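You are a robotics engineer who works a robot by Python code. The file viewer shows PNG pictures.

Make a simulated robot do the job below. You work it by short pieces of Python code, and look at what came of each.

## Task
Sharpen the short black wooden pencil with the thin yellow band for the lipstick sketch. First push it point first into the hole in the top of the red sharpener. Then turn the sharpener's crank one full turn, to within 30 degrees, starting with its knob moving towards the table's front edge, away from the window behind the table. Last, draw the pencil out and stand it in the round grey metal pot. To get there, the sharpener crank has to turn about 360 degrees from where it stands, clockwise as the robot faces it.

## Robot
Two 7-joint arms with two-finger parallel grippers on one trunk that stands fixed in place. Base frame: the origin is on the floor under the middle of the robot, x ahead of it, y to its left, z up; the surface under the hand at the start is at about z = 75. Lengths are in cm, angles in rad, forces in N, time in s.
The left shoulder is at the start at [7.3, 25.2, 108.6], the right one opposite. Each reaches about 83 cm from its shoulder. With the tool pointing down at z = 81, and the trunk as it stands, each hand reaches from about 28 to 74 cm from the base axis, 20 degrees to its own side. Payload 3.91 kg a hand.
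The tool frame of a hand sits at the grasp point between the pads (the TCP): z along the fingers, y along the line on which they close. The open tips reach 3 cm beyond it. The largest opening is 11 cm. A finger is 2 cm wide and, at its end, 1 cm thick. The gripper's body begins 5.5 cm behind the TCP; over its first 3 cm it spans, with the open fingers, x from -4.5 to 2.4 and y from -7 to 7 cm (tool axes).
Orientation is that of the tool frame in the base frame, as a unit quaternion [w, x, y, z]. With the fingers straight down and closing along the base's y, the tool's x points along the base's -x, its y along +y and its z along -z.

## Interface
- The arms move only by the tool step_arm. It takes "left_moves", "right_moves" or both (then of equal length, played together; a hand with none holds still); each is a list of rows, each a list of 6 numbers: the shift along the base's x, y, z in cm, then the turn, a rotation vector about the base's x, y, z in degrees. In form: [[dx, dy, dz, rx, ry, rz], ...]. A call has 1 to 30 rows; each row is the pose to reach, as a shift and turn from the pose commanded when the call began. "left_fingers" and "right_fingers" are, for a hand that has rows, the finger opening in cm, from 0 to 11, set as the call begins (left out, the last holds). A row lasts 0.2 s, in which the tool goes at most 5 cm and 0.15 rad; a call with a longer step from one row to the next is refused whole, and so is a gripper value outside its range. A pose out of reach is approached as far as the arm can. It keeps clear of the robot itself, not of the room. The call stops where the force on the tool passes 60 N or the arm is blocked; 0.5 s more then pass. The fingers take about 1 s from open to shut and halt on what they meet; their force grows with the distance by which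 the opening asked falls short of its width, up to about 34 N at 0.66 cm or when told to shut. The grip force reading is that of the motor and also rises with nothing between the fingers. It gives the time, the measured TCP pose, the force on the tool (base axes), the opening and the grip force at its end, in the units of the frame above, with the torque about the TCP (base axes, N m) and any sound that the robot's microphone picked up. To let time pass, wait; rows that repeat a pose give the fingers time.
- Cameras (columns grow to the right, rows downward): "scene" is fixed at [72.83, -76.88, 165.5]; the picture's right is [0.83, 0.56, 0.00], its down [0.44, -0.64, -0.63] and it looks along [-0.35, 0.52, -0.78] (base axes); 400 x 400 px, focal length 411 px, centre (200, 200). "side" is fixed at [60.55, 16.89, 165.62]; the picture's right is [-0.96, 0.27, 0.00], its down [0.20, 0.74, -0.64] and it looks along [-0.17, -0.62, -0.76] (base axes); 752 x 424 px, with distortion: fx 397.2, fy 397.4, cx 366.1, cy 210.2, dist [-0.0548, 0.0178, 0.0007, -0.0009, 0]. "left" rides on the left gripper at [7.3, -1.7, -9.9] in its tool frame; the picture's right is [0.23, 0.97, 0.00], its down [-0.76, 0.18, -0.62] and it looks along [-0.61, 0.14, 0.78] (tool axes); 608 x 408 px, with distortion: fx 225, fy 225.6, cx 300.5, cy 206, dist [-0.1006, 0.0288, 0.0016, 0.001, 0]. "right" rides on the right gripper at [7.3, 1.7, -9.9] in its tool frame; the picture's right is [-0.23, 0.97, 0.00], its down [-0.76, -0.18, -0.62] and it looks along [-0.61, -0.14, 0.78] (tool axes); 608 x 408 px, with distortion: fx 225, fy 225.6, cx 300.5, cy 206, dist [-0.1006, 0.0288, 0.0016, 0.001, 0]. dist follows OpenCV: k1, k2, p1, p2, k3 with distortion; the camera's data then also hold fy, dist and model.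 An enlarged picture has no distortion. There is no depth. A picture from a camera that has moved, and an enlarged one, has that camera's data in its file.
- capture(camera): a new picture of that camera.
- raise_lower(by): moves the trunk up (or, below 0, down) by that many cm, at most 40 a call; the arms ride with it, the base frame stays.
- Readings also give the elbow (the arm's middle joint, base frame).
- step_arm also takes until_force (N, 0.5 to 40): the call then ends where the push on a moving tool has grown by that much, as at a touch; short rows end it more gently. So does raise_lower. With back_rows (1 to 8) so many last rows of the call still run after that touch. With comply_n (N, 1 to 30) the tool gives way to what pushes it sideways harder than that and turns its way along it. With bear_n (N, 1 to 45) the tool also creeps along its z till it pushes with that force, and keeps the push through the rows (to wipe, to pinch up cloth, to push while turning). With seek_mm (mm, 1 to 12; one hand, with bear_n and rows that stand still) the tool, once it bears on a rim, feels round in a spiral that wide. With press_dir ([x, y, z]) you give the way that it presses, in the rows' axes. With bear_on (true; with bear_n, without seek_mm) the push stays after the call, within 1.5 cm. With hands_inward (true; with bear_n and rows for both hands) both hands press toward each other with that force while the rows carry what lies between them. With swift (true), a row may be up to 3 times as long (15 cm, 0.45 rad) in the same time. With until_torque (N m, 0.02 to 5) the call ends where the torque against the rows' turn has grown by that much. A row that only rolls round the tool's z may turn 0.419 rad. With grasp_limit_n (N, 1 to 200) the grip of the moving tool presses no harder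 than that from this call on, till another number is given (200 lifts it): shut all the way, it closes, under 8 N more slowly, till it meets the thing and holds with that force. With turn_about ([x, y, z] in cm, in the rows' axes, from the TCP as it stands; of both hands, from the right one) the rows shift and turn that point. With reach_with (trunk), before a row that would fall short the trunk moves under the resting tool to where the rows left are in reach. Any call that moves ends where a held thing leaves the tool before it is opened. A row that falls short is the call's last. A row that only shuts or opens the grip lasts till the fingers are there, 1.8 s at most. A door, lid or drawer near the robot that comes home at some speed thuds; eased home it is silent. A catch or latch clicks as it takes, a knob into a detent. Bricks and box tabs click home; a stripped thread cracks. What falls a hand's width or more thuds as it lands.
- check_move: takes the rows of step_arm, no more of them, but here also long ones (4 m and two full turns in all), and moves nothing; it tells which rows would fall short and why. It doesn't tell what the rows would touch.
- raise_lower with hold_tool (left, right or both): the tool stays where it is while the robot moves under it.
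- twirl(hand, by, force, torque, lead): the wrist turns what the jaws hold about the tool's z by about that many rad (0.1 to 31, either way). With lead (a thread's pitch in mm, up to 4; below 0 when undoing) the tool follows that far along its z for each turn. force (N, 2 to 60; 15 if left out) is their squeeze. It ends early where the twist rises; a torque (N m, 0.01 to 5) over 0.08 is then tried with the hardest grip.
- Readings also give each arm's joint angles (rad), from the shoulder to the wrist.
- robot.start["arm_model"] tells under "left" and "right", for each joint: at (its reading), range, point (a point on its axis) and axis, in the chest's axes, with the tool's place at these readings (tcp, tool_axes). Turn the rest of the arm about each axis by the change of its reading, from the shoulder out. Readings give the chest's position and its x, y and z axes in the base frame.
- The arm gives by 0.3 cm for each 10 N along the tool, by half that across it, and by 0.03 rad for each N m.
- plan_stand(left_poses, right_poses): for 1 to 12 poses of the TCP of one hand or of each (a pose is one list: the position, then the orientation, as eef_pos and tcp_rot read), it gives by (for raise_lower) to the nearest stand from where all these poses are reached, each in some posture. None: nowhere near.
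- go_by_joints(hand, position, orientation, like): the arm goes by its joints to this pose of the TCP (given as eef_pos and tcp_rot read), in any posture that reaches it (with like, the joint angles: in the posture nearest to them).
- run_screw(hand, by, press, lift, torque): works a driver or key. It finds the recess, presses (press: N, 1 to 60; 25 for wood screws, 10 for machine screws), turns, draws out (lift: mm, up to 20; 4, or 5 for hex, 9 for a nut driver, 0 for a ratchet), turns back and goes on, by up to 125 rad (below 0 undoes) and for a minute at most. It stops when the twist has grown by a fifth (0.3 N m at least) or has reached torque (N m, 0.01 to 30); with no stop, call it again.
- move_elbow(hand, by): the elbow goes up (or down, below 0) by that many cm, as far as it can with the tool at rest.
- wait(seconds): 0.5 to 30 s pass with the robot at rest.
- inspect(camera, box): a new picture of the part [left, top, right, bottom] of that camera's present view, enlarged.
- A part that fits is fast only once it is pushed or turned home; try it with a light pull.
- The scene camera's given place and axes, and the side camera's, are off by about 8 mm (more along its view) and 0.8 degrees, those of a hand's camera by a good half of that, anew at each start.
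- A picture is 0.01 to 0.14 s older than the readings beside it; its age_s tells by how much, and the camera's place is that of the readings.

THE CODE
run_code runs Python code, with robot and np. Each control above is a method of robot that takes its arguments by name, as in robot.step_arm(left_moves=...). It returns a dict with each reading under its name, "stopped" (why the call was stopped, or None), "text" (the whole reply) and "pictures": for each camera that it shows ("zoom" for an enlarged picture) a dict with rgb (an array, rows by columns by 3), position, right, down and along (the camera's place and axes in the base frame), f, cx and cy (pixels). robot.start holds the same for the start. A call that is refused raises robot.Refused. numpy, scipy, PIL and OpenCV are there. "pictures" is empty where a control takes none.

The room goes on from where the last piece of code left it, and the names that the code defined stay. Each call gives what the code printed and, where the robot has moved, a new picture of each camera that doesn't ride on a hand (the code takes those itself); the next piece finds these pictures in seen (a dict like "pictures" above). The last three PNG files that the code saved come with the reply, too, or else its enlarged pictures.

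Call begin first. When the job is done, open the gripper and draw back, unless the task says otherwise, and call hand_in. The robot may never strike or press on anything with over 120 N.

Request:
begin()

```text
The code runs in /workdir/runs/start0.
t: 0.0
left_eef_pos: [43.1, -2.65, 121.61]
left_tcp_rot: [0.0, 0.0, 1.0, 0.001]
left_force: [0.3, 0.4, -1.0]
left_wrist_torque: [0.0, 0.02, -0.01]
left_grip_width: 10.99
left_grip_force: 0.1
left_joint angles: [2.641, 0.04, -1.267, 1.246, 2.019, -2.011, 1.393]
left_elbow: [35.3, 23.59, 126.05]
right_eef_pos: [37.37, -40.74, 114.97]
right_tcp_rot: [0.001, -0.001, 1.0, 0.001]
right_force: [0.0, -0.5, 0.5]
right_wrist_torque: [-0.03, -0.02, 0.0]
right_grip_width: 10.98
right_grip_force: 0.0
right_joint angles: [0.565, 2.14, 0.379, 1.894, 2.244, -1.721, 0.48]
right_elbow: [9.61, -52.62, 127.51]
trunk travel left (down, up): [-35.0, 16.4]
chest position: [5.58, -0.16, 109.79]
chest axes: [[0.8595, 0.0, -0.5112], [0.0, 1.0, 0.0], [0.5112, 0.0, 0.8595]]
at 0 s; pictures: scene, side
```

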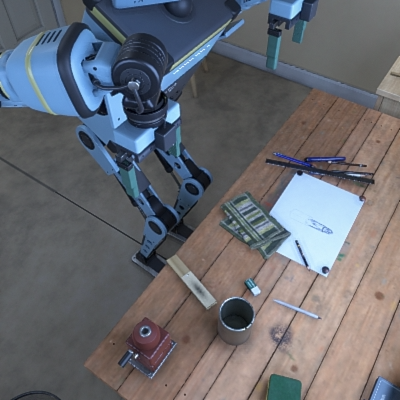

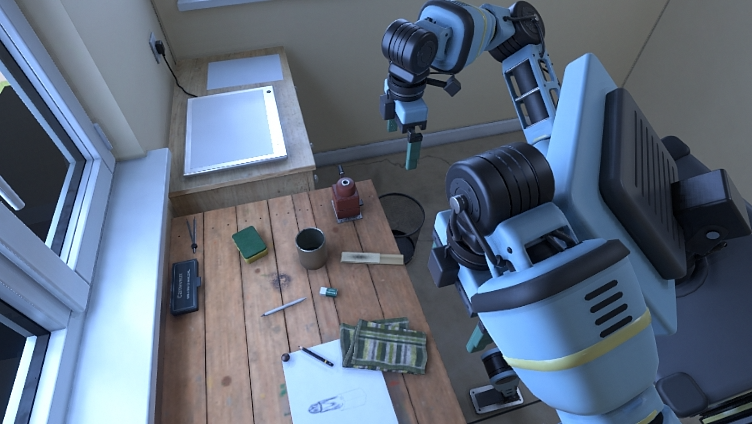

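```python
from PIL import Image
import cv2
def save(p,name):
    Image.fromarray(p['rgb']).save(name)
print(robot.start.keys())
print(robot.start['arm_model'])
r=robot.inspect(camera='scene',box=[100,295,200,395]); save(r['pictures']['zoom'],'a.png'); print(r['text']); print({k:v for k,v in r['pictures']['zoom'].items() if k!='rgb'})
r=robot.inspect(camera='side',box=[305,150,385,230]); save(r['pictures']['zoom'],'b.png')
r=robot.inspect(camera='scene',box=[250,140,390,280]); save(r['pictures']['zoom'],'c.png')
```

```text
dict_keys(['stopped', 'text', 't', 'left_eef_pos', 'left_tcp_rot', 'left_force', 'left_wrist_torque', 'left_grip_width', 'left_grip_force', 'left_joint angles', 'left_elbow', 'right_eef_pos', 'right_tcp_rot', 'right_force', 'right_wrist_torque', 'right_grip_width', 'right_grip_force', 'right_joint angles', 'right_elbow', 'trunk travel left (down, up)', 'chest position', 'chest axes', 'pictures', 'arm_model'])
{'left': {'at': [2.64051, 0.04049, -1.26641, 1.24669, 2.01987, -2.0101, 1.3926], 'range': [[-1.15192, 2.96706], [-0.40143, 2.56563], [-2.56563, 2.56563], [0.03491, 2.51327], [-2.86234, 2.86234], [-2.00713, 2.00713], [-3.00197, 3.00197]], 'point': [[2.0, 18.2, 0.0], [2.0, 25.2, 0.0], [6.79, 25.6, 8.75], [17.24, 23.69, 29.7], [18.06, 15.96, 36.42], [16.42, -2.65, 45.78], [19.23, -2.65, 41.05]], 'axis': [[0.0, -1.0, 0.0], [-0.8771, 0.0, 0.4803], [-0.4799, -0.0405, -0.8764], [0.8426, -0.2995, -0.4476], [0.0788, 0.8907, -0.4478], [-0.8457, -0.1781, -0.503], [-0.5112, -0.0002, 0.8595]], 'slides': [False, False, False, False, False, False, False], 'tcp': [26.13, -2.64, 29.45], 'tool_axes': [[-0.8595, -0.0008, -0.5112], [-0.0008, 1.0, -0.0003], [0.5112, 0.0002, -0.8595]]}, 'right': {'at': [0.56461, 2.13942, 0.37961, 1.89438, 2.24519, -1.7202, 0.48049], 'range':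 [[-1.15192, 2.96706], [-0.40143, 2.56563], [-2.56563, 2.56563], [0.03491, 2.51327], [-2.86234, 2.86234], [-2.00713, 2.00713], [-3.00197, 3.00197]], 'point': [[2.0, -18.2, 0.0], [2.0, -25.2, 0.0], [-0.88, -33.61, 4.54], [-5.74, -52.64, 17.42], [0.69, -50.36, 25.11], [14.83, -40.81, 37.16], [17.65, -40.81, 32.43]], 'axis': [[0.0, -1.0, 0.0], [-0.8448, 0.0, -0.5351], [-0.2881, -0.8426, 0.4549], [-0.7318, 0.5001, 0.4629], [0.6771, 0.4571, 0.5767], [0.3969, -0.8868, 0.2368], [0.512, -0.0002, -0.859]], 'slides': [False, False, False, False, False, False, False], 'tcp': [24.56, -40.81, 20.84], 'tool_axes': [[-0.859, 0.0, -0.512], [0.0001, 1.0, -0.0002], [0.512, -0.0002, -0.859]]}}
4.00 times; it has an f, cx and cy of its own
{'position': array([ 72.83, -76.88, 165.5 ]), 'right': array([0.8276, 0.5613, 0.    ]), 'down': array([ 0.4355, -0.6421, -0.6309]), 'along': array([-0.3541,  0.5221, -0.7759]), 'f': 1645.0, 'cx': 400.0, 'cy': -380.0, 'age_s': 0.018}
at 0 s; pictures: a.png, b.png, c.png
```

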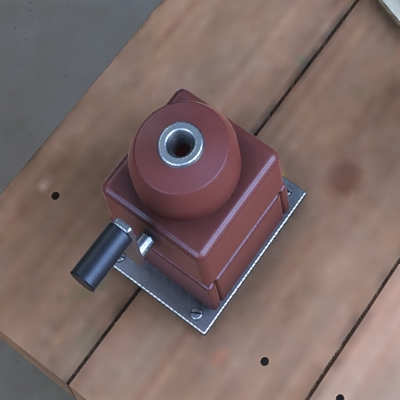

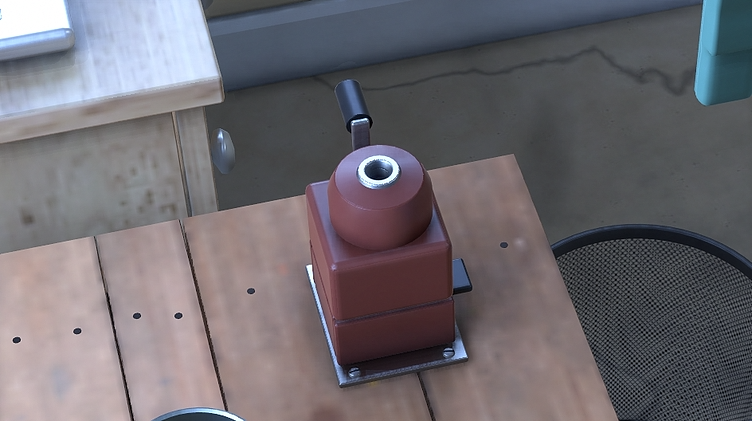

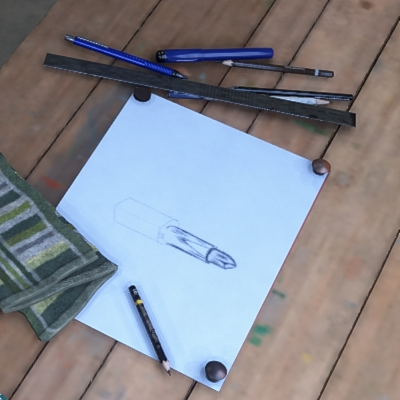

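```python
def zoom(cam,box,name=None):
    p=robot.inspect(camera=cam,box=box)['pictures']['zoom']
    if name: save(p,name)
    return p
def cap(cam,name=None):
    p=robot.capture(camera=cam)['pictures'][cam]
    if name: save(p,name)
    return p
zs=zoom('scene',[270,225,335,290],'a.png')
zd=zoom('side',[275,325,365,385],'b.png')
l=cap('left'); r=cap('right')
Image.fromarray(np.vstack([l['rgb'],r['rgb']])).save('c.png')
for p in (zs,zd,l,r): print({k:v for k,v in p.items() if k!='rgb'},p['rgb'].shape)
```

```text
{'position': array([ 72.83, -76.88, 165.5 ]), 'right': array([0.8276, 0.5613, 0.    ]), 'down': array([ 0.4355, -0.6421, -0.6309]), 'along': array([-0.3541,  0.5221, -0.7759]), 'f': 2530.8, 'cx': -430.8, 'cy': -153.8, 'age_s': 0.018} (400, 400, 3)
{'position': array([ 60.55,  16.89, 165.62]), 'right': array([-0.9635,  0.2676,  0.    ]), 'down': array([ 0.2045,  0.7364, -0.6449]), 'along': array([-0.1726, -0.6214, -0.7642]), 'f': 2715.4, 'cx': 694.3, 'cy': -787.6, 'age_s': 0.028} (421, 752, 3)
{'position': array([ 35.63,  -4.33, 131.48]), 'right': array([-2.289e-01,  9.735e-01,  1.000e-04]), 'down': array([0.7611, 0.1789, 0.6235]), 'along': array([ 0.6069,  0.1427, -0.7818]), 'f': 225.0, 'cx': 300.5, 'cy': 206.0, 'fy': 225.6, 'dist': array([-0.1006,  0.0288,  0.0016,  0.001 ,  0.    ]), 'model': 'radial', 'age_s': 0.047} (408, 608, 3)
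{'position': array([ 29.99, -39.23, 124.82]), 'right': array([ 2.269e-01,  9.740e-01, -1.000e-04]), 'down': array([ 0.7605, -0.1772,  0.6247]), 'along': array([ 0.6084, -0.1418, -0.7809]), 'f': 225.0, 'cx': 300.5, 'cy': 206.0, 'fy': 225.6, 'dist': array([-0.1006,  0.0288,  0.0016,  0.001 ,  0.    ]), 'model': 'radial', 'age_s': 0.022} (408, 608, 3)
at 0 s; pictures: a.png, b.png, c.png
```

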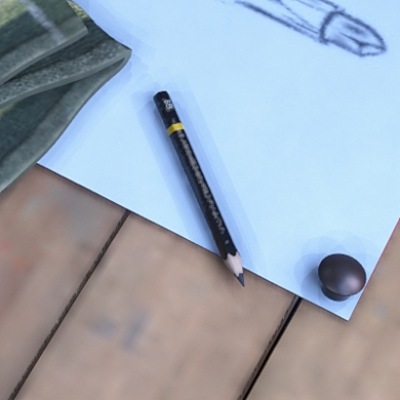

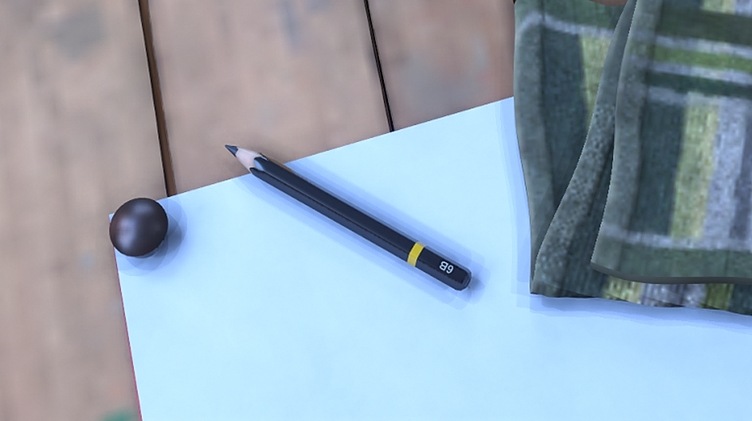

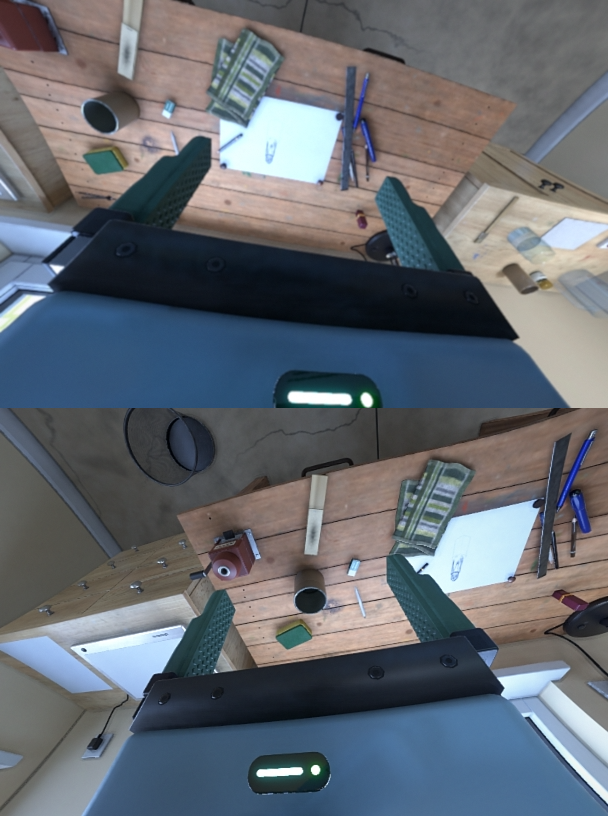

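```python
from scipy.spatial.transform import Rotation as Rot
np.set_printoptions(precision=3,suppress=True,linewidth=150)
def ray(p,u,v):
    fx=p['f']; fy=p.get('fy',fx)
    if 'dist' in p and p['dist'] is not None:
        K=np.array([[fx,0,p['cx']],[0,fy,p['cy']],[0,0,1.]])
        x,y=cv2.undistortPoints(np.array([[[u,v]]],float),K,np.array(p['dist'],float))[0,0]
    else:
        x=(u-p['cx'])/fx; y=(v-p['cy'])/fy
    d=np.array(p['along'])+x*np.array(p['right'])+y*np.array(p['down'])
    return np.array(p['position'],float),d/np.linalg.norm(d)
def onz(p,u,v,z):
    o,d=ray(p,u,v); return o+d*(z-o[2])/d[2]
def tri(*obs):
    A=np.zeros((3,3));b=np.zeros(3);rs=[]
    for p,u,v in obs:
        o,d=ray(p,u,v); M=np.eye(3)-np.outer(d,d); A+=M;b+=M@o;rs.append((o,M))
    X=np.linalg.solve(A,b)
    return X,[round(float(np.linalg.norm(M@(X-o))),2) for o,M in rs]
def proj(p,X):
    q=np.array(X)-np.array(p['position']); z=q@p['along']; x=q@p['right']/z; y=q@p['down']/z
    if 'dist' in p and p['dist'] is not None:
        k1,k2,p1,p2,k3=p['dist']; r2=x*x+y*y; s=1+k1*r2+k2*r2*r2
        x,y=x*s+2*p1*x*y+p2*(r2+2*x*x), y*s+p1*(r2+2*y*y)+2*p2*x*y
    return np.array([p['cx']+p['f']*x,p['cy']+p.get('fy',p['f'])*y])
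print('tip',tri((zs,243,286),(zd,225,146)))
print('end',tri((zs,160,94),(zd,467,281)))
sa=zoom('scene',[100,295,200,395]); sb=zoom('side',[305,150,385,230])
print('hole',tri((sa,181,144),(sb,378,169)))
print('knob end',tri((sa,83,280),(sb,346,86)))
print('knob base',tri((sa,120,234),(sb,358,121)))
pa=zoom('scene',[205,280,275,350],'a.png'); pb=zoom('side',[280,215,350,275],'b.png')
pc=zoom('right',[510,10,608,180],'c.png')
```

```text
tip (array([ 66.675, -20.58 ,  76.399]), [0.31, 0.31])
end (array([ 59.894, -14.099,  76.362]), [0.35, 0.35])
hole (array([ 46.275, -57.538,  87.599]), [0.57, 0.57])
knob end (array([ 46.305, -64.953,  86.731]), [0.56, 0.56])
knob base (array([ 46.276, -62.323,  86.544]), [0.58, 0.58])
at 0 s; pictures: a.png, b.png, c.png
```

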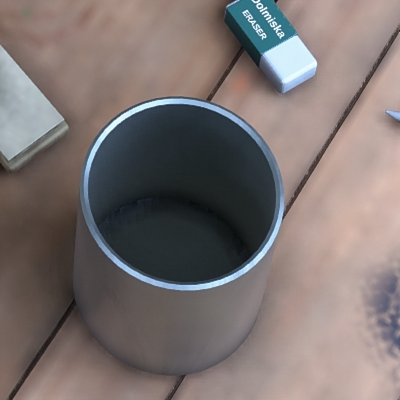

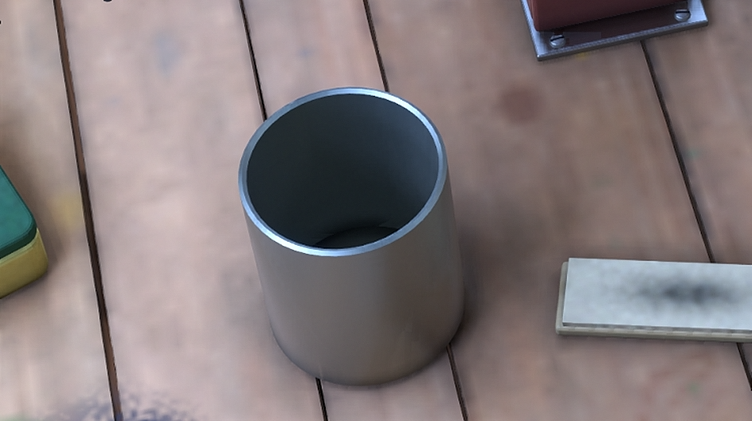

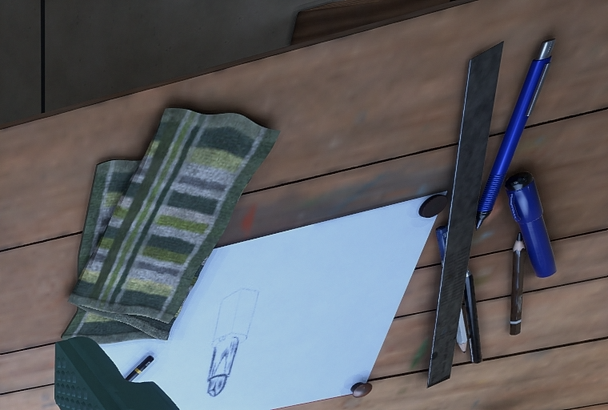

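```python
S={'last':robot.start}
def q2R(q): return Rot.from_quat([q[1],q[2],q[3],q[0]])
def R2q(R):
    x,y,z,w=R.as_quat(); return [float(w),float(x),float(y),float(z)]
def upd(r):
    S['last']=r; return r
def pose(h='right'):
    r=S['last']; return np.array(r[h+'_eef_pos'],float),q2R(r[h+'_tcp_rot'])
def show(r,h='right'):
    print('t',r['t'],'stop',r['stopped'],'| pos',np.array(r[h+'_eef_pos']),'q',np.array(r[h+'_tcp_rot']),'F',np.array(r[h+'_force']),'T',np.array(r[h+'_wrist_torque']),'w',r[h+'_grip_width'],'gf',r[h+'_grip_force'])
    print('   joints',np.array(r[h+'_joint angles']),'elbow',np.array(r[h+'_elbow']),'chest',np.array(r['chest position']))
    for ln in r['text'].splitlines():
        if not any(ln.startswith(k) for k in('t:','left_','right_','trunk travel','chest ')): print('   >',ln)
def mkrows(P,R,h='right',step=2.5,ang=0.1,p0=None,R0=None):
    if p0 is None: p0,R0=pose(h)
    d=np.array(P,float)-p0; rv=(R*R0.inv()).as_rotvec() if R is not None else np.zeros(3)
    n=int(max(1,np.ceil(np.linalg.norm(d)/step),np.ceil(np.linalg.norm(rv)/ang)))
    return [list(map(float,np.r_[d*(i/n),np.degrees(rv)*(i/n)])) for i in range(1,n+1)]
def move(P,R=None,h='right',step=2.5,ang=0.1,fingers=None,quiet=False,**kw):
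    while True:
        rows=mkrows(P,R,h,step,ang)
        more=len(rows)>30
        a={h+'_moves':rows[:30]}
        if fingers is not None: a[h+'_fingers']=fingers
        r=upd(robot.step_arm(**a,**kw))
        if r['stopped'] or not more: break
    if not quiet: show(r,h)
    return r
def chk(P,R=None,h='right'):
    rows=mkrows(P,R,h,5,0.15)
    if len(rows)>30: rows=[rows[int(round(i))] for i in np.linspace(0,len(rows)-1,30)]
    r=robot.check_move(**{h+'_moves':rows}); print(r['text'])
def frame(z,y):
    z=np.array(z,float); z/=np.linalg.norm(z); y=np.array(y,float); y-=z*(y@z); y/=np.linalg.norm(y)
    return Rot.from_matrix(np.c_[np.cross(y,z),y,z])
DOWN=frame([0,0,-1],[0,1,0])
chk([46,-60,102],DOWN)
print(robot.plan_stand(left_poses=[[46.3,-56,96]+R2q(frame([0.4,-0.9,-0.2],[0.9,0.4,0]))])['text'])
r=move([46,-60,102],DOWN)
v1=cap('right','a.png')
print(r['pictures'].keys())
```

```text
every row is in reach
by: None
t 2.5 stop None | pos [ 46.17 -59.9  102.03] q [ 0.001 -0.001  1.     0.001] F [-0.4  0.2  0.9] T [-0.02  0.01  0.01] w 10.98 gf 0.0
   joints [ 0.138  2.002  0.297  1.363  1.986 -1.527 -0.07 ] elbow [ 15.58 -54.8  121.17] chest [  5.56  -0.15 109.79]
   > right joints allow a turn about the tool's z of: [3.491, -2.967]
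dict_keys([])
at 3 s; pictures: scene, side, a.png
```

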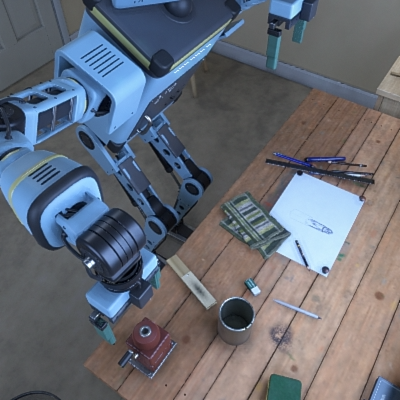

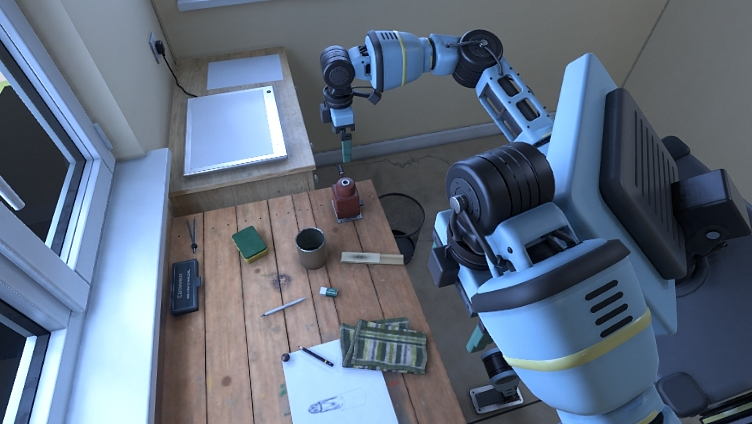

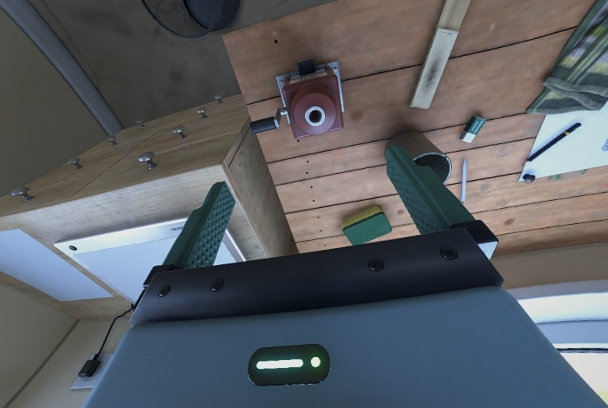

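```python
def zoomat(cam,X,half,name=None,p=None):
    p=p or cap(cam)
    u,v=proj(p,X); H,W=p['rgb'].shape[:2]
    hw=half*W/H
    box=[int(max(0,u-hw)),int(max(0,v-half)),int(min(W,u+hw)),int(min(H,v+half))]
    z=zoom(cam,box,name); z['pose']=pose(cam) if cam in('left','right') else None
    return z
C=[46.3,-59.5,84]
z1=zoomat('right',C,50,'a.png')
move([44,-68,101],DOWN)
z2=zoomat('right',C,50,'b.png')
move([36,-63,96],DOWN)
z3=zoomat('right',C,55,'c.png')
v3=cap('right')
```

```text
t 3.9 stop None | pos [ 44.   -68.21 101.13] q [ 0.001 -0.001  1.     0.002] F [ 0.   0.6 -0.3] T [ 0.    0.01 -0.01] w 10.98 gf 0.1
   joints [ 0.086  1.955  0.291  1.107  1.963 -1.562 -0.326] elbow [ 15.75 -55.62 119.44] chest [  5.58  -0.16 109.79]
   > right joints allow a turn about the tool's z of: [3.665, -2.618]
t 5.6 stop None | pos [ 35.55 -62.94  95.78] q [-0.001  0.003  1.    -0.004] F [ 0.2 -0.1 -0.1] T [-0.01  0.01  0.03] w 10.98 gf 0.1
   joints [ 1.026  1.881 -0.611  1.669  1.826 -1.452 -0.073] elbow [  5.42 -57.62 117.61] chest [  5.56   0.07 109.94]
   > right joints allow a turn about the tool's z of: [3.665, -2.967]
at 6 s; pictures: scene, side, a.png, b.png, c.png
```

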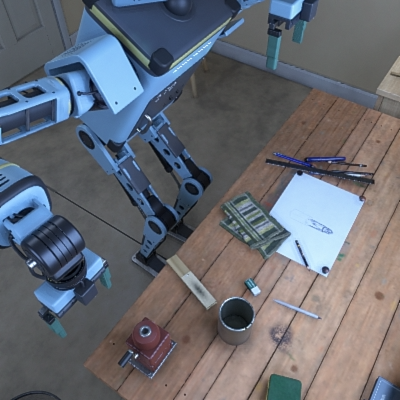

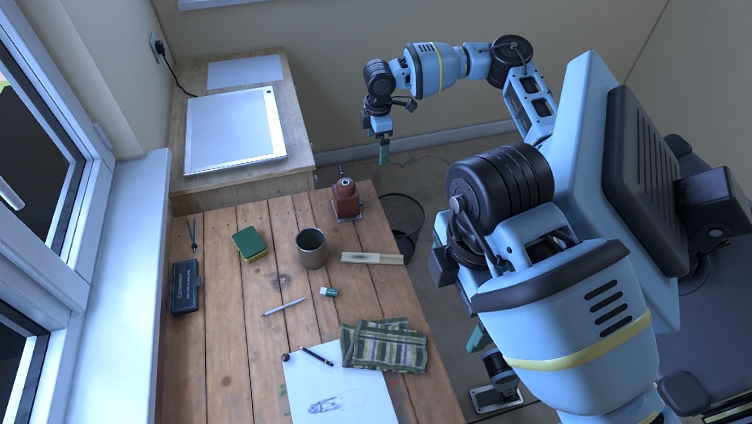

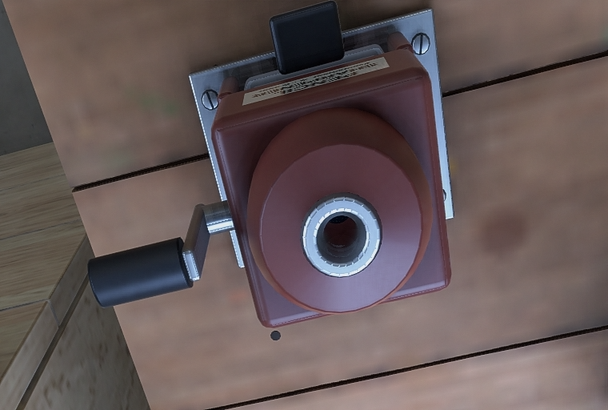

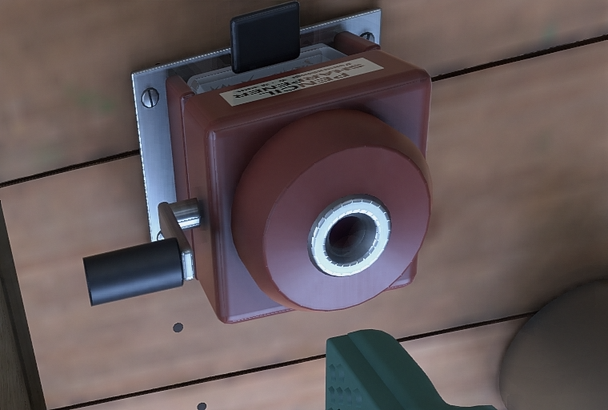

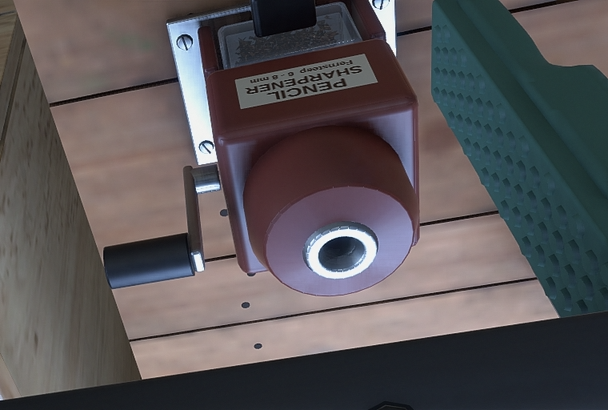

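```python
print('hole',tri((z1,342,235),(z2,350,237),(z3,341,250)))
print('knob end',tri((z1,94,283),(z2,87,281),(z3,106,267)))
print('knob base',tri((z1,187,262),(z2,182,263),(z3,191,254)))
print('shaft',tri((z1,230,215),(z2,198,212),(z3,218,177)))
print('screw',tri((z1,210,99),(z2,150,97),(z3,185,42)))
print('screw2',tri((z1,421,43),(z2,368,38)))
print('dot',tri((z1,275,335),(z2,178,327),(z3,225,212)))
sd=seen['side']
print('cab corner',tri((v1,222,165),(sd,315,167)))
for uv in [(315,167),(284,47),(170,193),(175,57)]: print(onz(sd,*uv,86))
print('table corner',onz(sd,372,179,75), onz(v1,222,35,75))
save(v3,'a.png')
show(upd(robot.wait(seconds=0.5)))
zz=zoom('side',[260,120,400,230],'b.png')
```

```text
hole (array([ 46.454, -58.492,  86.245]), [0.02, 0.03, 0.05])
knob end (array([ 46.392, -66.155,  85.222]), [0.05, 0.07, 0.06])
knob base (array([ 46.47 , -63.211,  85.222]), [0.02, 0.06, 0.08])
shaft (array([ 46.394, -61.995,  81.349]), [0.06, 0.06, 0.04])
screw (array([ 43.803, -62.409,  75.213]), [0.04, 0.04, 0.02])
screw2 (array([ 43.74 , -54.465,  75.347]), [0.1, 0.1])
dot (array([ 53.498, -62.224,  74.655]), [0.03, 0.03, 0.01])
cab corner (array([ 52.028, -73.959,  80.317]), [0.32, 0.32])
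[ 52.432 -67.557  86.   ]
[  51.51  -140.864   86.   ]
[ 92.963 -68.311  86.   ]
[  94.687 -145.545   86.   ]
table corner [ 34.77  -68.869  75.   ] [ 36.122 -68.652  75.   ]
t 6.1 stop None | pos [ 35.54 -62.95  95.81] q [-0.001  0.003  1.    -0.003] F [ 0.1 -0.4  0.2] T [0.01 0.01 0.04] w 10.98 gf 0.0
   joints [ 1.026  1.88  -0.611  1.669  1.826 -1.452 -0.075] elbow [  5.42 -57.62 117.61] chest [  5.54   0.07 109.95]
at 6 s; pictures: scene, side, a.png, b.png
```

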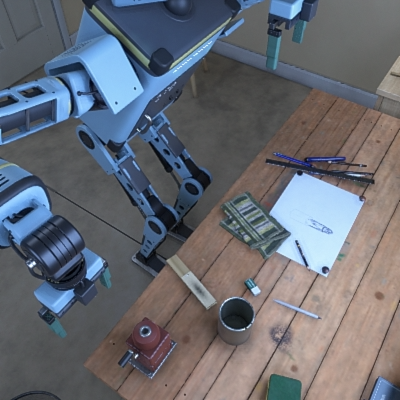

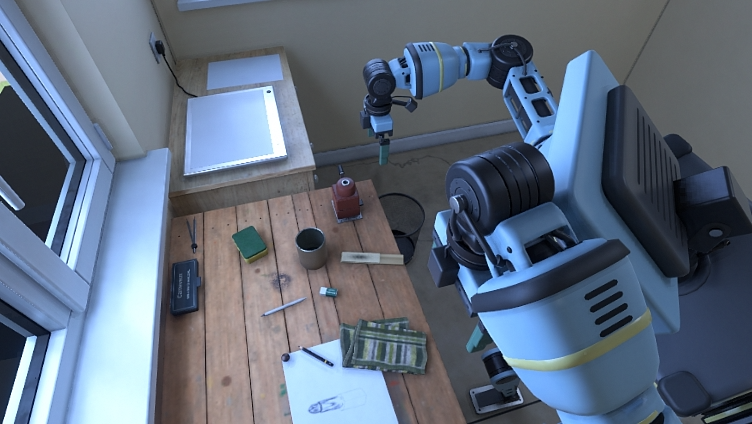

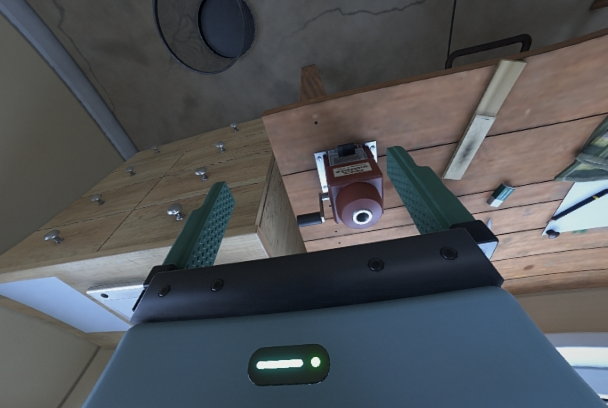

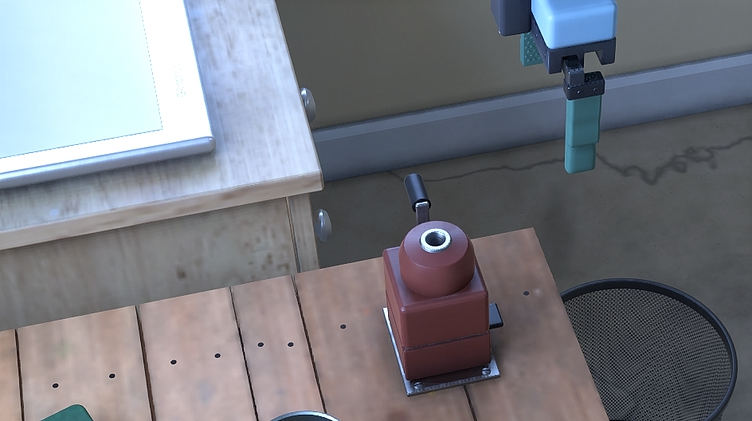

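```python
def lean(a,b=0):
    a=np.radians(a); R=frame([0,np.sin(a),-np.cos(a)],[1,0,0])
    return Rot.from_euler('y',-b,degrees=True)*R
move([42,-62,101],DOWN,quiet=True)
chk([46,-62,99],lean(0))
move([46,-62,99],lean(0))
z4=zoomat('right',C,60,'a.png')
chk([46.4,-67,95],lean(30))
move([46.4,-67,95],lean(30))
z5=zoomat('right',C,65,'b.png')
v5=cap('right','c.png')
```

```text
every row is in reach
t 11.0 stop None | pos [ 46.17 -62.07  98.92] q [ 0.002  0.708  0.706 -0.001] F [-0.9  0.3 -0.9] T [-0.04  0.    0.  ] w 10.98 gf 0.0
   joints [ 0.122  2.025  0.188  1.323  2.037 -1.428  1.431] elbow [ 16.38 -54.76 121.16] chest [  5.57   0.02 109.24]
   > right joints allow a turn about the tool's z of: [1.92, -4.363]
every row is in reach
t 12.9 stop None | pos [ 46.48 -66.79  95.09] q [-0.181  0.683  0.684  0.182] F [0.  0.  0.7] T [ 0.01 -0.03 -0.02] w 10.98 gf 0.1
   joints [-0.805  2.161  0.572  0.234  2.745 -1.906  0.789] elbow [ 27.14 -52.12 110.34] chest [  5.57   0.08 109.63]
   > right joints allow a turn about the tool's z of: [0.0, -0.175]
at 13 s; pictures: scene, side, a.png, b.png, c.png
```

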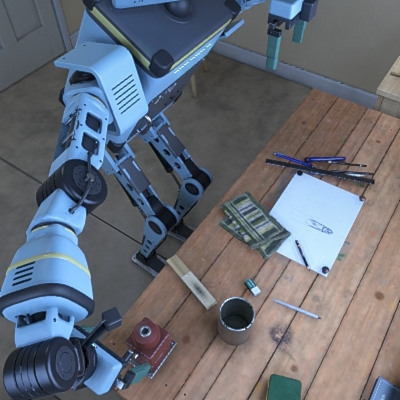

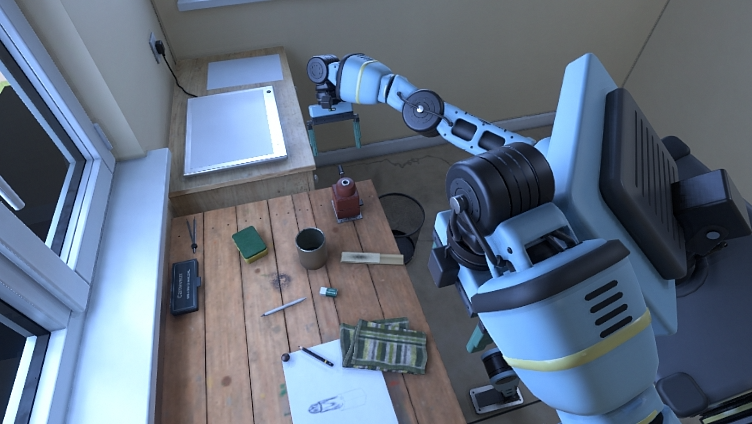

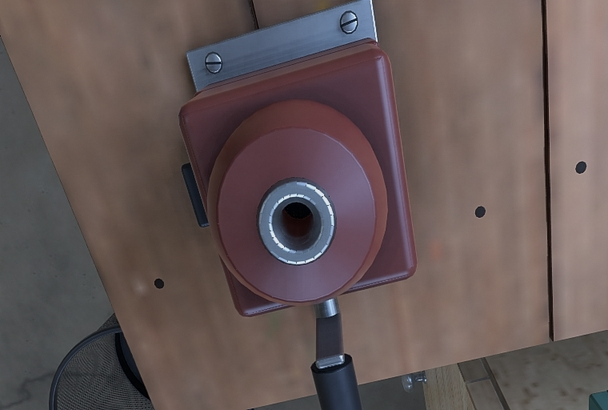

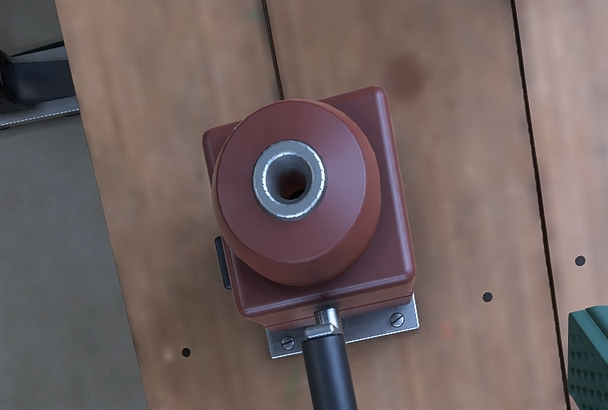

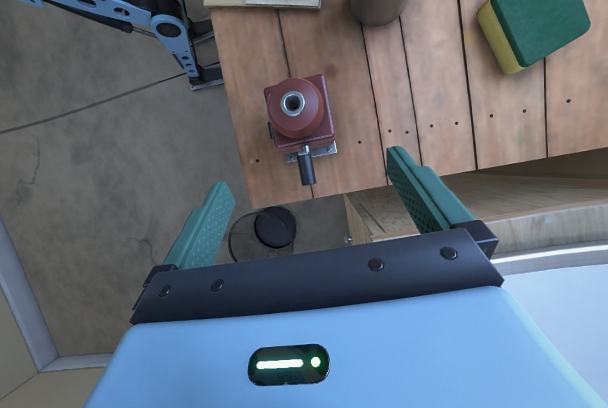

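```python
move([45,-60,102],lean(0),quiet=True)
move([45,-58,102],DOWN,quiet=True)
Ry=Rot.from_euler('z',85,degrees=True)*DOWN
move([47,-54,100],Ry)
z6=zoomat('right',C,65,'a.png')
Rt=frame([0.55,-0.35,-0.75],[0.5,0.85,0])
move([40,-55,96],Rt)
z7=zoomat('right',C,65,'b.png')
```

```text
t 21.7 stop None | pos [ 47.06 -54.04 100.05] q [-0.001 -0.675  0.738 -0.002] F [ 1.1 -0.8  0.1] T [0.02 0.   0.02] w 10.98 gf 0.0
   joints [ 0.037  1.958  0.475  1.538  1.908 -1.525 -1.34 ] elbow [ 16.35 -55.63 119.62] chest [  5.74  -0.02 109.58]
   > right joints allow a turn about the tool's z of: [4.712, -1.571]
t 26.5 stop None | pos [ 39.95 -55.    95.89] q [ 0.337  0.25   0.902 -0.102] F [-0.4  0.2  0.1] T [-0.01  0.01 -0.01] w 10.98 gf 0.0
   joints [ 0.33   0.955  0.714  2.29   0.773 -1.747  0.628] elbow [  5.86 -53.47  90.73] chest [  5.74  -0.04 109.58]
   > right joints allow a turn about the tool's z of: [2.618, -3.84]
at 26 s; pictures: scene, side, a.png, b.png
```

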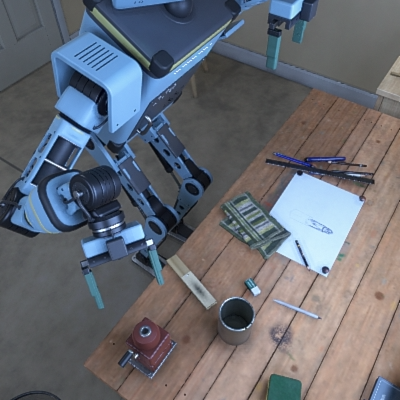

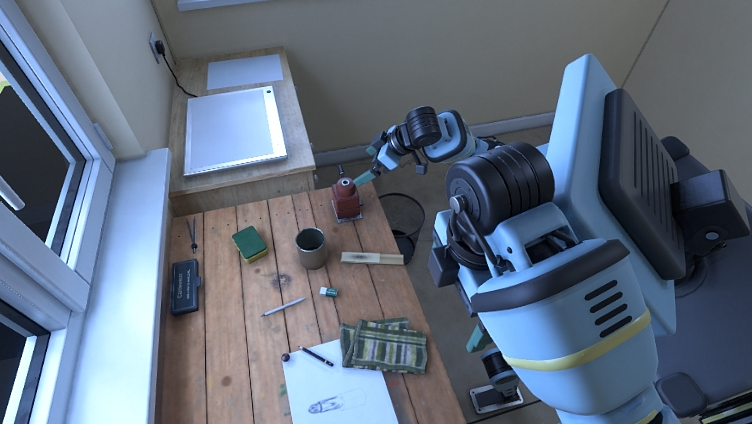

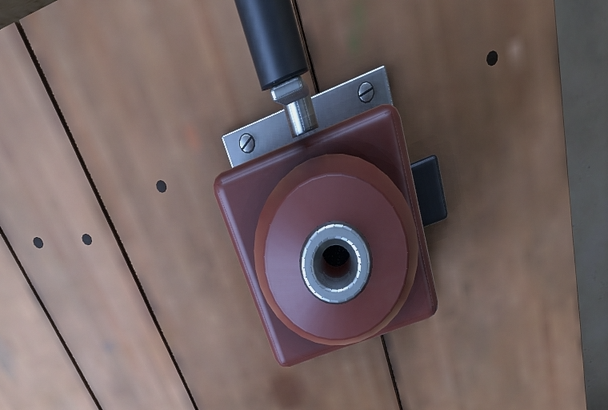

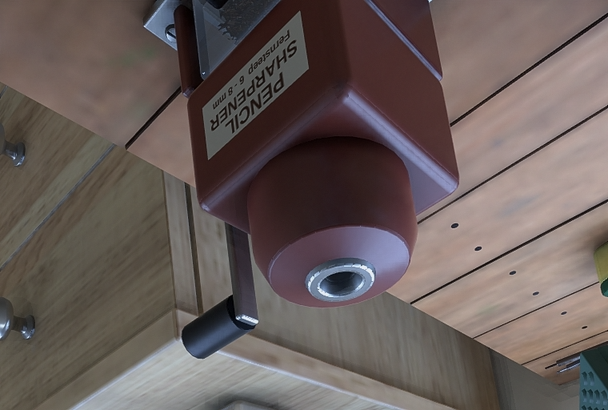

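```python
from scipy.optimize import least_squares
def refine(p,u,v,r=9):
    g=p['rgb'].astype(float).mean(2); H,W=g.shape
    y0,y1,x0,x1=max(0,v-r),min(H,v+r+1),max(0,u-r),min(W,u+r+1)
    s=g[y0:y1,x0:x1]; th=(np.median(s)+s.min())/2; ys,xs=np.nonzero(s<th)
    return xs.mean()+x0,ys.mean()+y0
OB={'hole':[(z1,342,236),(z2,350,238),(z3,341,251),(z4,296,222),(z5,289,180),(z6,335,264),(z7,340,280)],
'sA':[(z1,210,99),(z2,150,97),(z3,185,42),(z5,288,343),(z6,366,92)],
'sB':[(z3,207,147),(z5,397,320),(z6,246,143)],
'sC':[(z1,421,43),(z4,213,63)],
'd1':[(z1,275,335),(z2,178,327),(z4,480,211),(z5,488,297),(z6,161,186)],
'd2':[(z3,245,305),(z4,581,167),(z5,580,261),(z6,87,239)],
'd0':[(z4,159,283),(z5,186,352),(z6,492,58)],
'kend':[(z1,94,283),(z2,87,281),(z3,106,267),(z7,193,344)],
'kbase':[(z1,187,262),(z2,182,263),(z3,191,254)],
'shaft':[(z1,230,215),(z2,198,212),(z3,218,177)]}
for k in('d1','d2','d0'): OB[k]=[(p,*refine(p,u,v)) for p,u,v in OB[k]]
def corr(p,c):
    # correction in camera axes
    M=np.c_[p['right'],p['down'],p['along']]
    q=dict(p); q['position']=np.array(p['position'])+M@c[:3]
    M2=M@Rot.from_rotvec(c[3:6]).as_matrix(); q['right'],q['down'],q['along']=M2.T
    return q
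names=list(OB)
def res(x):
    c=x[:6]; out=[]
    for i,k in enumerate(names):
        X=x[6+3*i:9+3*i]
        for p,u,v in OB[k]: out+=list((proj(corr(p,c),X)-[u,v])/2.0)
    return np.r_[out,c[:3]/0.45,c[3:]/0.008]
x0=np.r_[np.zeros(6),np.concatenate([tri(*OB[k])[0] for k in names])]
s=least_squares(res,x0); CAL=s.x[:6]
cov=np.linalg.inv(s.jac.T@s.jac); sd_=np.sqrt(np.diag(cov))
print('rms0',np.sqrt(np.mean((res(x0)*2)**2)),'rms',np.sqrt(np.mean((s.fun*2)**2)),CAL[:3],np.degrees(CAL[3:]),sd_[:6])
PT={k:s.x[6+3*i:9+3*i] for i,k in enumerate(names)}
for i,k in enumerate(names): print(k,PT[k],sd_[6+3*i:9+3*i])
print(s.fun*2)
```

```text
rms0 5.930819991825002 rms 2.3485159915887173 [-0.247 -0.183 -0.433] [-0.085  0.124 -0.331] [0.089 0.097 0.082 0.003 0.003 0.002]
hole [ 45.968 -58.625  86.603] [0.03  0.028 0.069]
sA [ 43.397 -62.575  75.384] [0.047 0.038 0.181]
sB [ 48.772 -62.541  75.367] [0.074 0.053 0.214]
sC [ 43.358 -54.701  75.85 ] [0.053 0.053 0.359]
d1 [ 53.059 -62.34   74.974] [0.074 0.046 0.235]
d2 [ 56.874 -61.582  76.981] [0.084 0.052 0.187]
d0 [ 38.173 -62.014  75.044] [0.108 0.053 0.373]
kend [ 45.945 -66.259  85.595] [0.056 0.048 0.099]
kbase [ 46.05  -63.335  85.452] [0.078 0.043 0.169]
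shaft [ 45.972 -62.129  81.573] [0.084 0.044 0.204]
[ -0.116  -2.044   0.989   0.817   0.478   1.277   1.846  -1.218  -0.943  -0.832  -1.128  -1.797  -2.106  -0.45    0.183  -1.81    0.397   2.126
  -0.891  -0.406  -1.477   0.506  -1.221   0.62   -0.727   0.037  -0.61    0.249  -0.397   0.818   0.368  -0.207   0.302   0.295   0.081  -1.072
   0.761   1.436   0.602  -0.574  -1.062   1.34   -0.198  -0.097   9.33  -10.293   2.482  11.129   0.296  -3.956  -4.427   1.815   0.399  -0.288
  -1.528   1.463  -0.737   0.714   0.038  -2.52   -0.348   2.016   0.658   2.354  -1.191  -1.679   0.272  -1.246  -1.283   0.787   1.096   0.523
   1.412  -2.757  -0.953   1.992  -0.522   0.884  -1.098  -0.814  -1.924  -0.37    0.542  -1.442]
at 26 s; pictures: none, as the robot has not moved
```

```python
OB['d2']=OB['d2'][1:]
s=least_squares(res,s.x); CAL=s.x[:6]
cov=np.linalg.inv(s.jac.T@s.jac); sd_=np.sqrt(np.diag(cov))
print('rms',np.sqrt(np.mean((s.fun*2)**2)),CAL[:3],np.degrees(CAL[3:]),sd_[:6])
PT={k:s.x[6+3*i:9+3*i] for i,k in enumerate(names)}
for i,k in enumerate(names): print(k,PT[k],sd_[6+3*i:9+3*i])
u=np.array([66.675-59.894,-20.58+14.099,0]);u/=np.linalg.norm(u)
def pickR(u,s=1): # tool x = -s*u
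    z=np.array([0,0,-1.]); x=-s*u; return frame(z,np.cross(z,x))
move([42,-50,103],DOWN,quiet=True)
chk([60,-16,92],pickR(u))
move([60,-17,92],pickR(u))
PC=[63,-17.5,75.4]
p1=zoomat('right',PC,55,'a.png')
cap('right','b.png')
```

```text
rms 0.9139304361122689 [-0.204 -0.197 -0.611] [-0.249 -0.098 -0.122] [0.089 0.098 0.087 0.003 0.003 0.002]
hole [ 45.976 -58.624  86.64 ] [0.03  0.028 0.07 ]
sA [ 43.372 -62.597  75.558] [0.047 0.038 0.181]
sB [ 48.734 -62.595  75.561] [0.074 0.053 0.214]
sC [ 43.377 -54.675  75.865] [0.053 0.053 0.355]
d1 [ 53.053 -62.395  75.078] [0.074 0.046 0.233]
d2 [ 57.361 -61.637  75.095] [0.121 0.059 0.346]
d0 [ 38.102 -61.994  75.018] [0.109 0.053 0.371]
kend [ 45.924 -66.303  85.64 ] [0.056 0.048 0.1  ]
kbase [ 45.999 -63.361  85.619] [0.079 0.043 0.171]
shaft [ 45.94  -62.16   81.736] [0.084 0.045 0.205]
right hand would fall short: row 8 (row 8: joint 2 at its end (1 is at the shoulder); short by 3.2 cm and 0.07 rad; another posture of the arm reaches the last pose; with reach_with the robot looks for a place from which the rows are in reach)
t 32.2 stop None | pos [ 58.66 -19.17  92.93] q [0.002 0.347 0.938 0.001] F [ 0.2 -0.3  0.1] T [ 0.01 -0.01  0.02] w 10.98 gf 0.2
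   joints [-0.962  2.562  1.527  1.456  1.635 -1.576  1.585] elbow [ 36.5  -40.93 111.5 ] chest [  5.43   0.03 110.2 ]
   > right hand out of reach, approached as far as the arm can: row 15 (row 15: joint 2 at its end (1 is at the shoulder); short by 0.3 cm and 0.0 rad)
   > right joints allow a turn about the tool's z of: [1.396, -4.538]
at 32 s; pictures: scene, side, a.png, b.png
```

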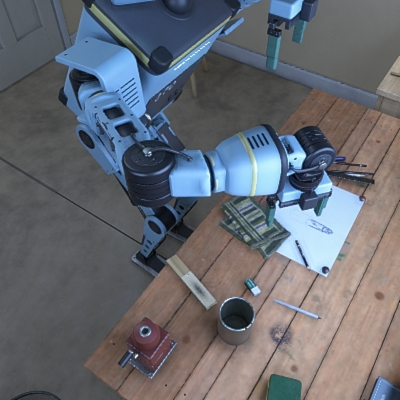

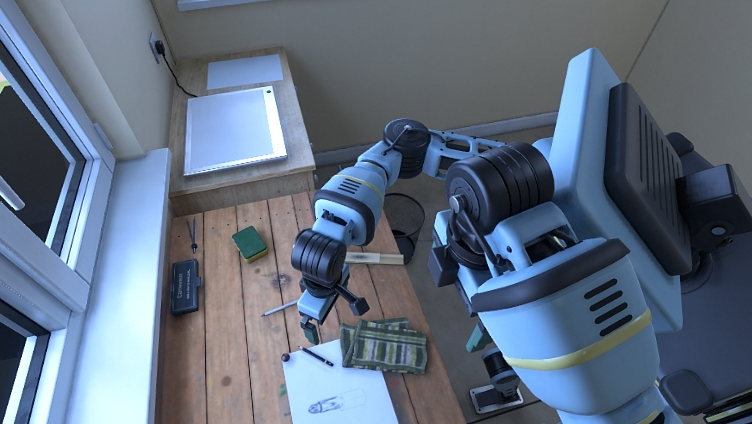

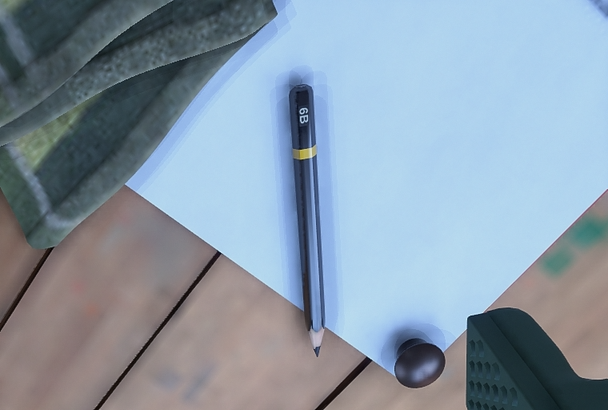

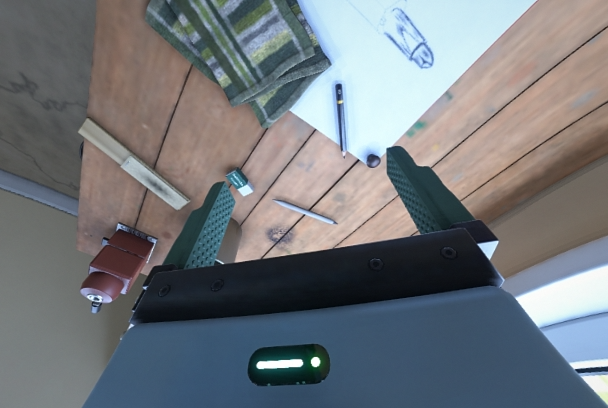

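```python
AM=robot.start['arm_model']['right']
AT=np.array(AM['at']);RG=np.array(AM['range']);JP=np.array(AM['point']);JA=np.array(AM['axis']);JA/=np.linalg.norm(JA,axis=1)[:,None]
TA=np.array(AM['tool_axes'])
def rod(a,t):
    K=np.array([[0,-a[2],a[1]],[a[2],0,-a[0]],[-a[1],a[0],0]]); return np.eye(3)+np.sin(t)*K+(1-np.cos(t))*K@K
def chest(r=None):
    r=r or S['last']; return np.array(r['chest position'],float),np.array(r['chest axes'],float).T
def fk(q,ch=None,full=False):
    cp,cR=ch or chest()
    R=np.eye(3);t=np.zeros(3);pts=[];axs=[]
    for i in range(7):
        pts.append(cp+cR@(R@JP[i]+t)); axs.append(cR@R@JA[i])
        Ri=rod(JA[i],q[i]-AT[i]); ti=JP[i]-Ri@JP[i]
        t=R@ti+t; R=R@Ri
    P=cp+cR@(R@np.array(AM['tcp'])+t); M=cR@R@TA.T
    return (P,M,np.array(pts),np.array(axs)) if full else (P,M)
q=np.array(S['last']['right_joint angles']); P,M,pts,axs=fk(q,full=True); print(P,pose()[0],(Rot.from_matrix(M)*pose()[1].inv()).magnitude()); print(pts)
def ik(P,R,q0,ch=None,w=0.0):
    Rm=R.as_matrix(); mid=RG.mean(1); half=(RG[:,1]-RG[:,0])/2
    def f(q):
        p,M=fk(q,ch); return np.r_[p-P,20*Rot.from_matrix(M@Rm.T).as_rotvec(),w*((q-mid)/half)**4,0.003*(q-q0)]
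    s=least_squares(f,np.clip(q0,RG[:,0]+1e-3,RG[:,1]-1e-3),bounds=(RG[:,0],RG[:,1]),max_nfev=60)
    return s.x,np.linalg.norm(s.fun[:6])
def iks(P,R,n=10,ch=None,w=0.1,seed=0):
    rng=np.random.default_rng(seed); out=[]
    for i in range(n):
        q,e=ik(np.array(P,float),R,rng.uniform(RG[:,0],RG[:,1]),ch,w)
        if e<0.1 and not any(np.abs(q-o).max()<0.25 for o in out): out.append(q)
    for q in out: print('   ',q,'margin %.2f'%np.min(np.minimum(q-RG[:,0],RG[:,1]-q)),'elbow',fk(q,ch,True)[2][3])
    return out
c1=corr(p1,CAL)
tip=onz(c1,317,357,75.42); end=onz(c1,301,88,75.42); print(tip,end,np.linalg.norm(tip-end)); print('cloth',onz(c1,276,14,75.2),onz(c1,200,105,75.2),'pin',onz(c1,420,355,75.5))
u=(tip-end)/np.linalg.norm(tip-end)
G=end+1.3*u
for s_ in(1,-1):
    print('pick',s_); iks(G+[0,0,2.7],pickR(u,s_))
for az in(0,-20,-40,-60):
  d=np.array([np.cos(np.radians(az)),np.sin(np.radians(az)),0])
  for s_ in(1,-1):
    print('ins',az,s_); iks(np.array([46,-58.6,93])-2.6*d,frame(d,np.cross(d,[0,0,s_])),n=6)
```

```text
[ 58.618 -19.216  92.88 ] [ 58.66 -19.17  92.93] 0.0013792148219738114
[[  7.157 -18.17  109.19 ]
 [  7.157 -25.17  109.189]
 [ 15.482 -30.636 109.864]
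 [ 36.555 -40.888 111.43 ]
 [ 45.157 -35.265 111.704]
 [ 58.541 -19.23  111.879]
 [ 58.563 -19.225 106.373]]
[ 66.895 -20.885  75.42 ] [ 60.012 -14.311  75.42 ] 9.518411244218276
cloth [ 58.097 -13.295  75.2  ] [ 57.759 -16.614  75.2  ] pin [ 70.052 -18.416  75.5  ]
pick 1
    [ 1.984  0.392 -1.761  1.213  1.551 -1.315  1.596] margin 0.69 elbow [ 38.752 -35.175 104.955]
    [ 1.943  0.398 -1.687  1.213 -1.646  1.356 -1.548] margin 0.65 elbow [ 38.544 -35.326 103.898]
    [ 1.304 -0.354  0.22   1.213  2.706  1.933 -2.454] margin 0.05 elbow [ 31.248 -14.248  88.78 ]
pick -1
    [ 1.945  0.398 -1.69   1.213 -1.643  1.354  1.594] margin 0.65 elbow [ 38.556 -35.314 103.945]
ins 0 1
    [ 0.986  0.079  1.314  1.95  -2.073  1.553 -1.048] margin 0.45 elbow [ 22.408 -30.684  79.978]
    [-0.283  0.872  0.763  1.95  -0.605  0.131 -1.455] margin 0.56 elbow [ -5.73  -51.972  93.964]
    [ 0.065  0.61   0.804  1.95  -1.48   0.487 -0.801] margin 0.56 elbow [ -2.618 -46.014  84.977]
ins 0 -1
    [-0.443  0.971  0.785  1.95  -2.481 -0.136 -2.639] margin 0.36 elbow [ -5.709 -53.839  97.84 ]
    [ 2.523  0.53   2.304  1.95  -0.716 -1.932 -2.689] margin 0.08 elbow [ 33.133 -43.908 118.7  ]
    [-0.205  0.818  0.761  1.949 -0.999  0.19   2.036] margin 0.56 elbow [ -5.46  -50.863  91.957]
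ins -20 1
    [ 1.504  1.826 -1.67   2.149  2.298  0.949  2.398] margin 0.36 elbow [  2.415 -58.12  112.04 ]
    [ 1.506 -0.192  1.671  2.149 -2.533  1.594 -1.429] margin 0.21 elbow [ 34.541 -21.752  90.356]
    [ 0.502  0.134  0.896  2.149 -2.32   0.79  -0.525] margin 0.36 elbow [  8.152 -31.926  76.484]
    [-0.527  1.075  0.7    2.149  2.423  0.608  1.92 ] margin 0.36 elbow [ -4.014 -55.357 100.231]
ins -20 -1
    [ 0.09   0.529  0.678  2.149 -2.78   0.428 -2.792] margin 0.08 elbow [ -2.508 -43.601  83.052]
    [ 1.451 -0.196  1.627  2.148  0.635 -1.56  -1.383] margin 0.21 elbow [ 33.541 -21.628  89.   ]
    [ 0.728 -0.02   1.056  2.149 -2.299  1.007  2.365] margin 0.36 elbow [ 15.203 -27.115  76.821]
ins -40 1
    [ 1.419  1.661 -1.521  2.225  2.668  1.391  2.105] margin 0.19 elbow [  7.228 -58.581 109.318]
    [ 2.063 -0.264  2.125  2.225 -2.659  1.375 -1.993] margin 0.14 elbow [ 39.864 -18.938 106.415]
    [ 0.861 -0.253  0.999  2.225 -2.791  0.769 -0.684] margin 0.07 elbow [ 19.409 -19.291  78.668]
ins -40 -1
    [ 2.137 -0.216  2.192  2.225  0.459 -1.417 -2.077] margin 0.18 elbow [ 40.222 -20.408 108.673]
    [ 0.954 -0.305  1.085  2.225 -2.734  0.81   2.312] margin 0.10 elbow [ 21.855 -17.712  80.128]
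ins -60 1
    [0.416 0.552 0.191 2.158 2.379 1.264 1.067] margin 0.35 elbow [  6.947 -43.103  81.   ]
    [ 2.31  -0.294  2.371  2.159 -2.334  1.042 -2.441] margin 0.11 elbow [ 39.344 -17.528 113.866]
    [-0.363  2.29  -0.031  2.159 -2.862  1.808  2.724] margin 0.00 elbow [ 26.033 -50.273 120.585]
ins -60 -1
    [ 2.312 -0.292  2.374  2.159  0.807 -1.044 -2.443] margin 0.11 elbow [ 39.351 -17.6   113.935]
at 32 s; pictures: none, as the robot has not moved
```

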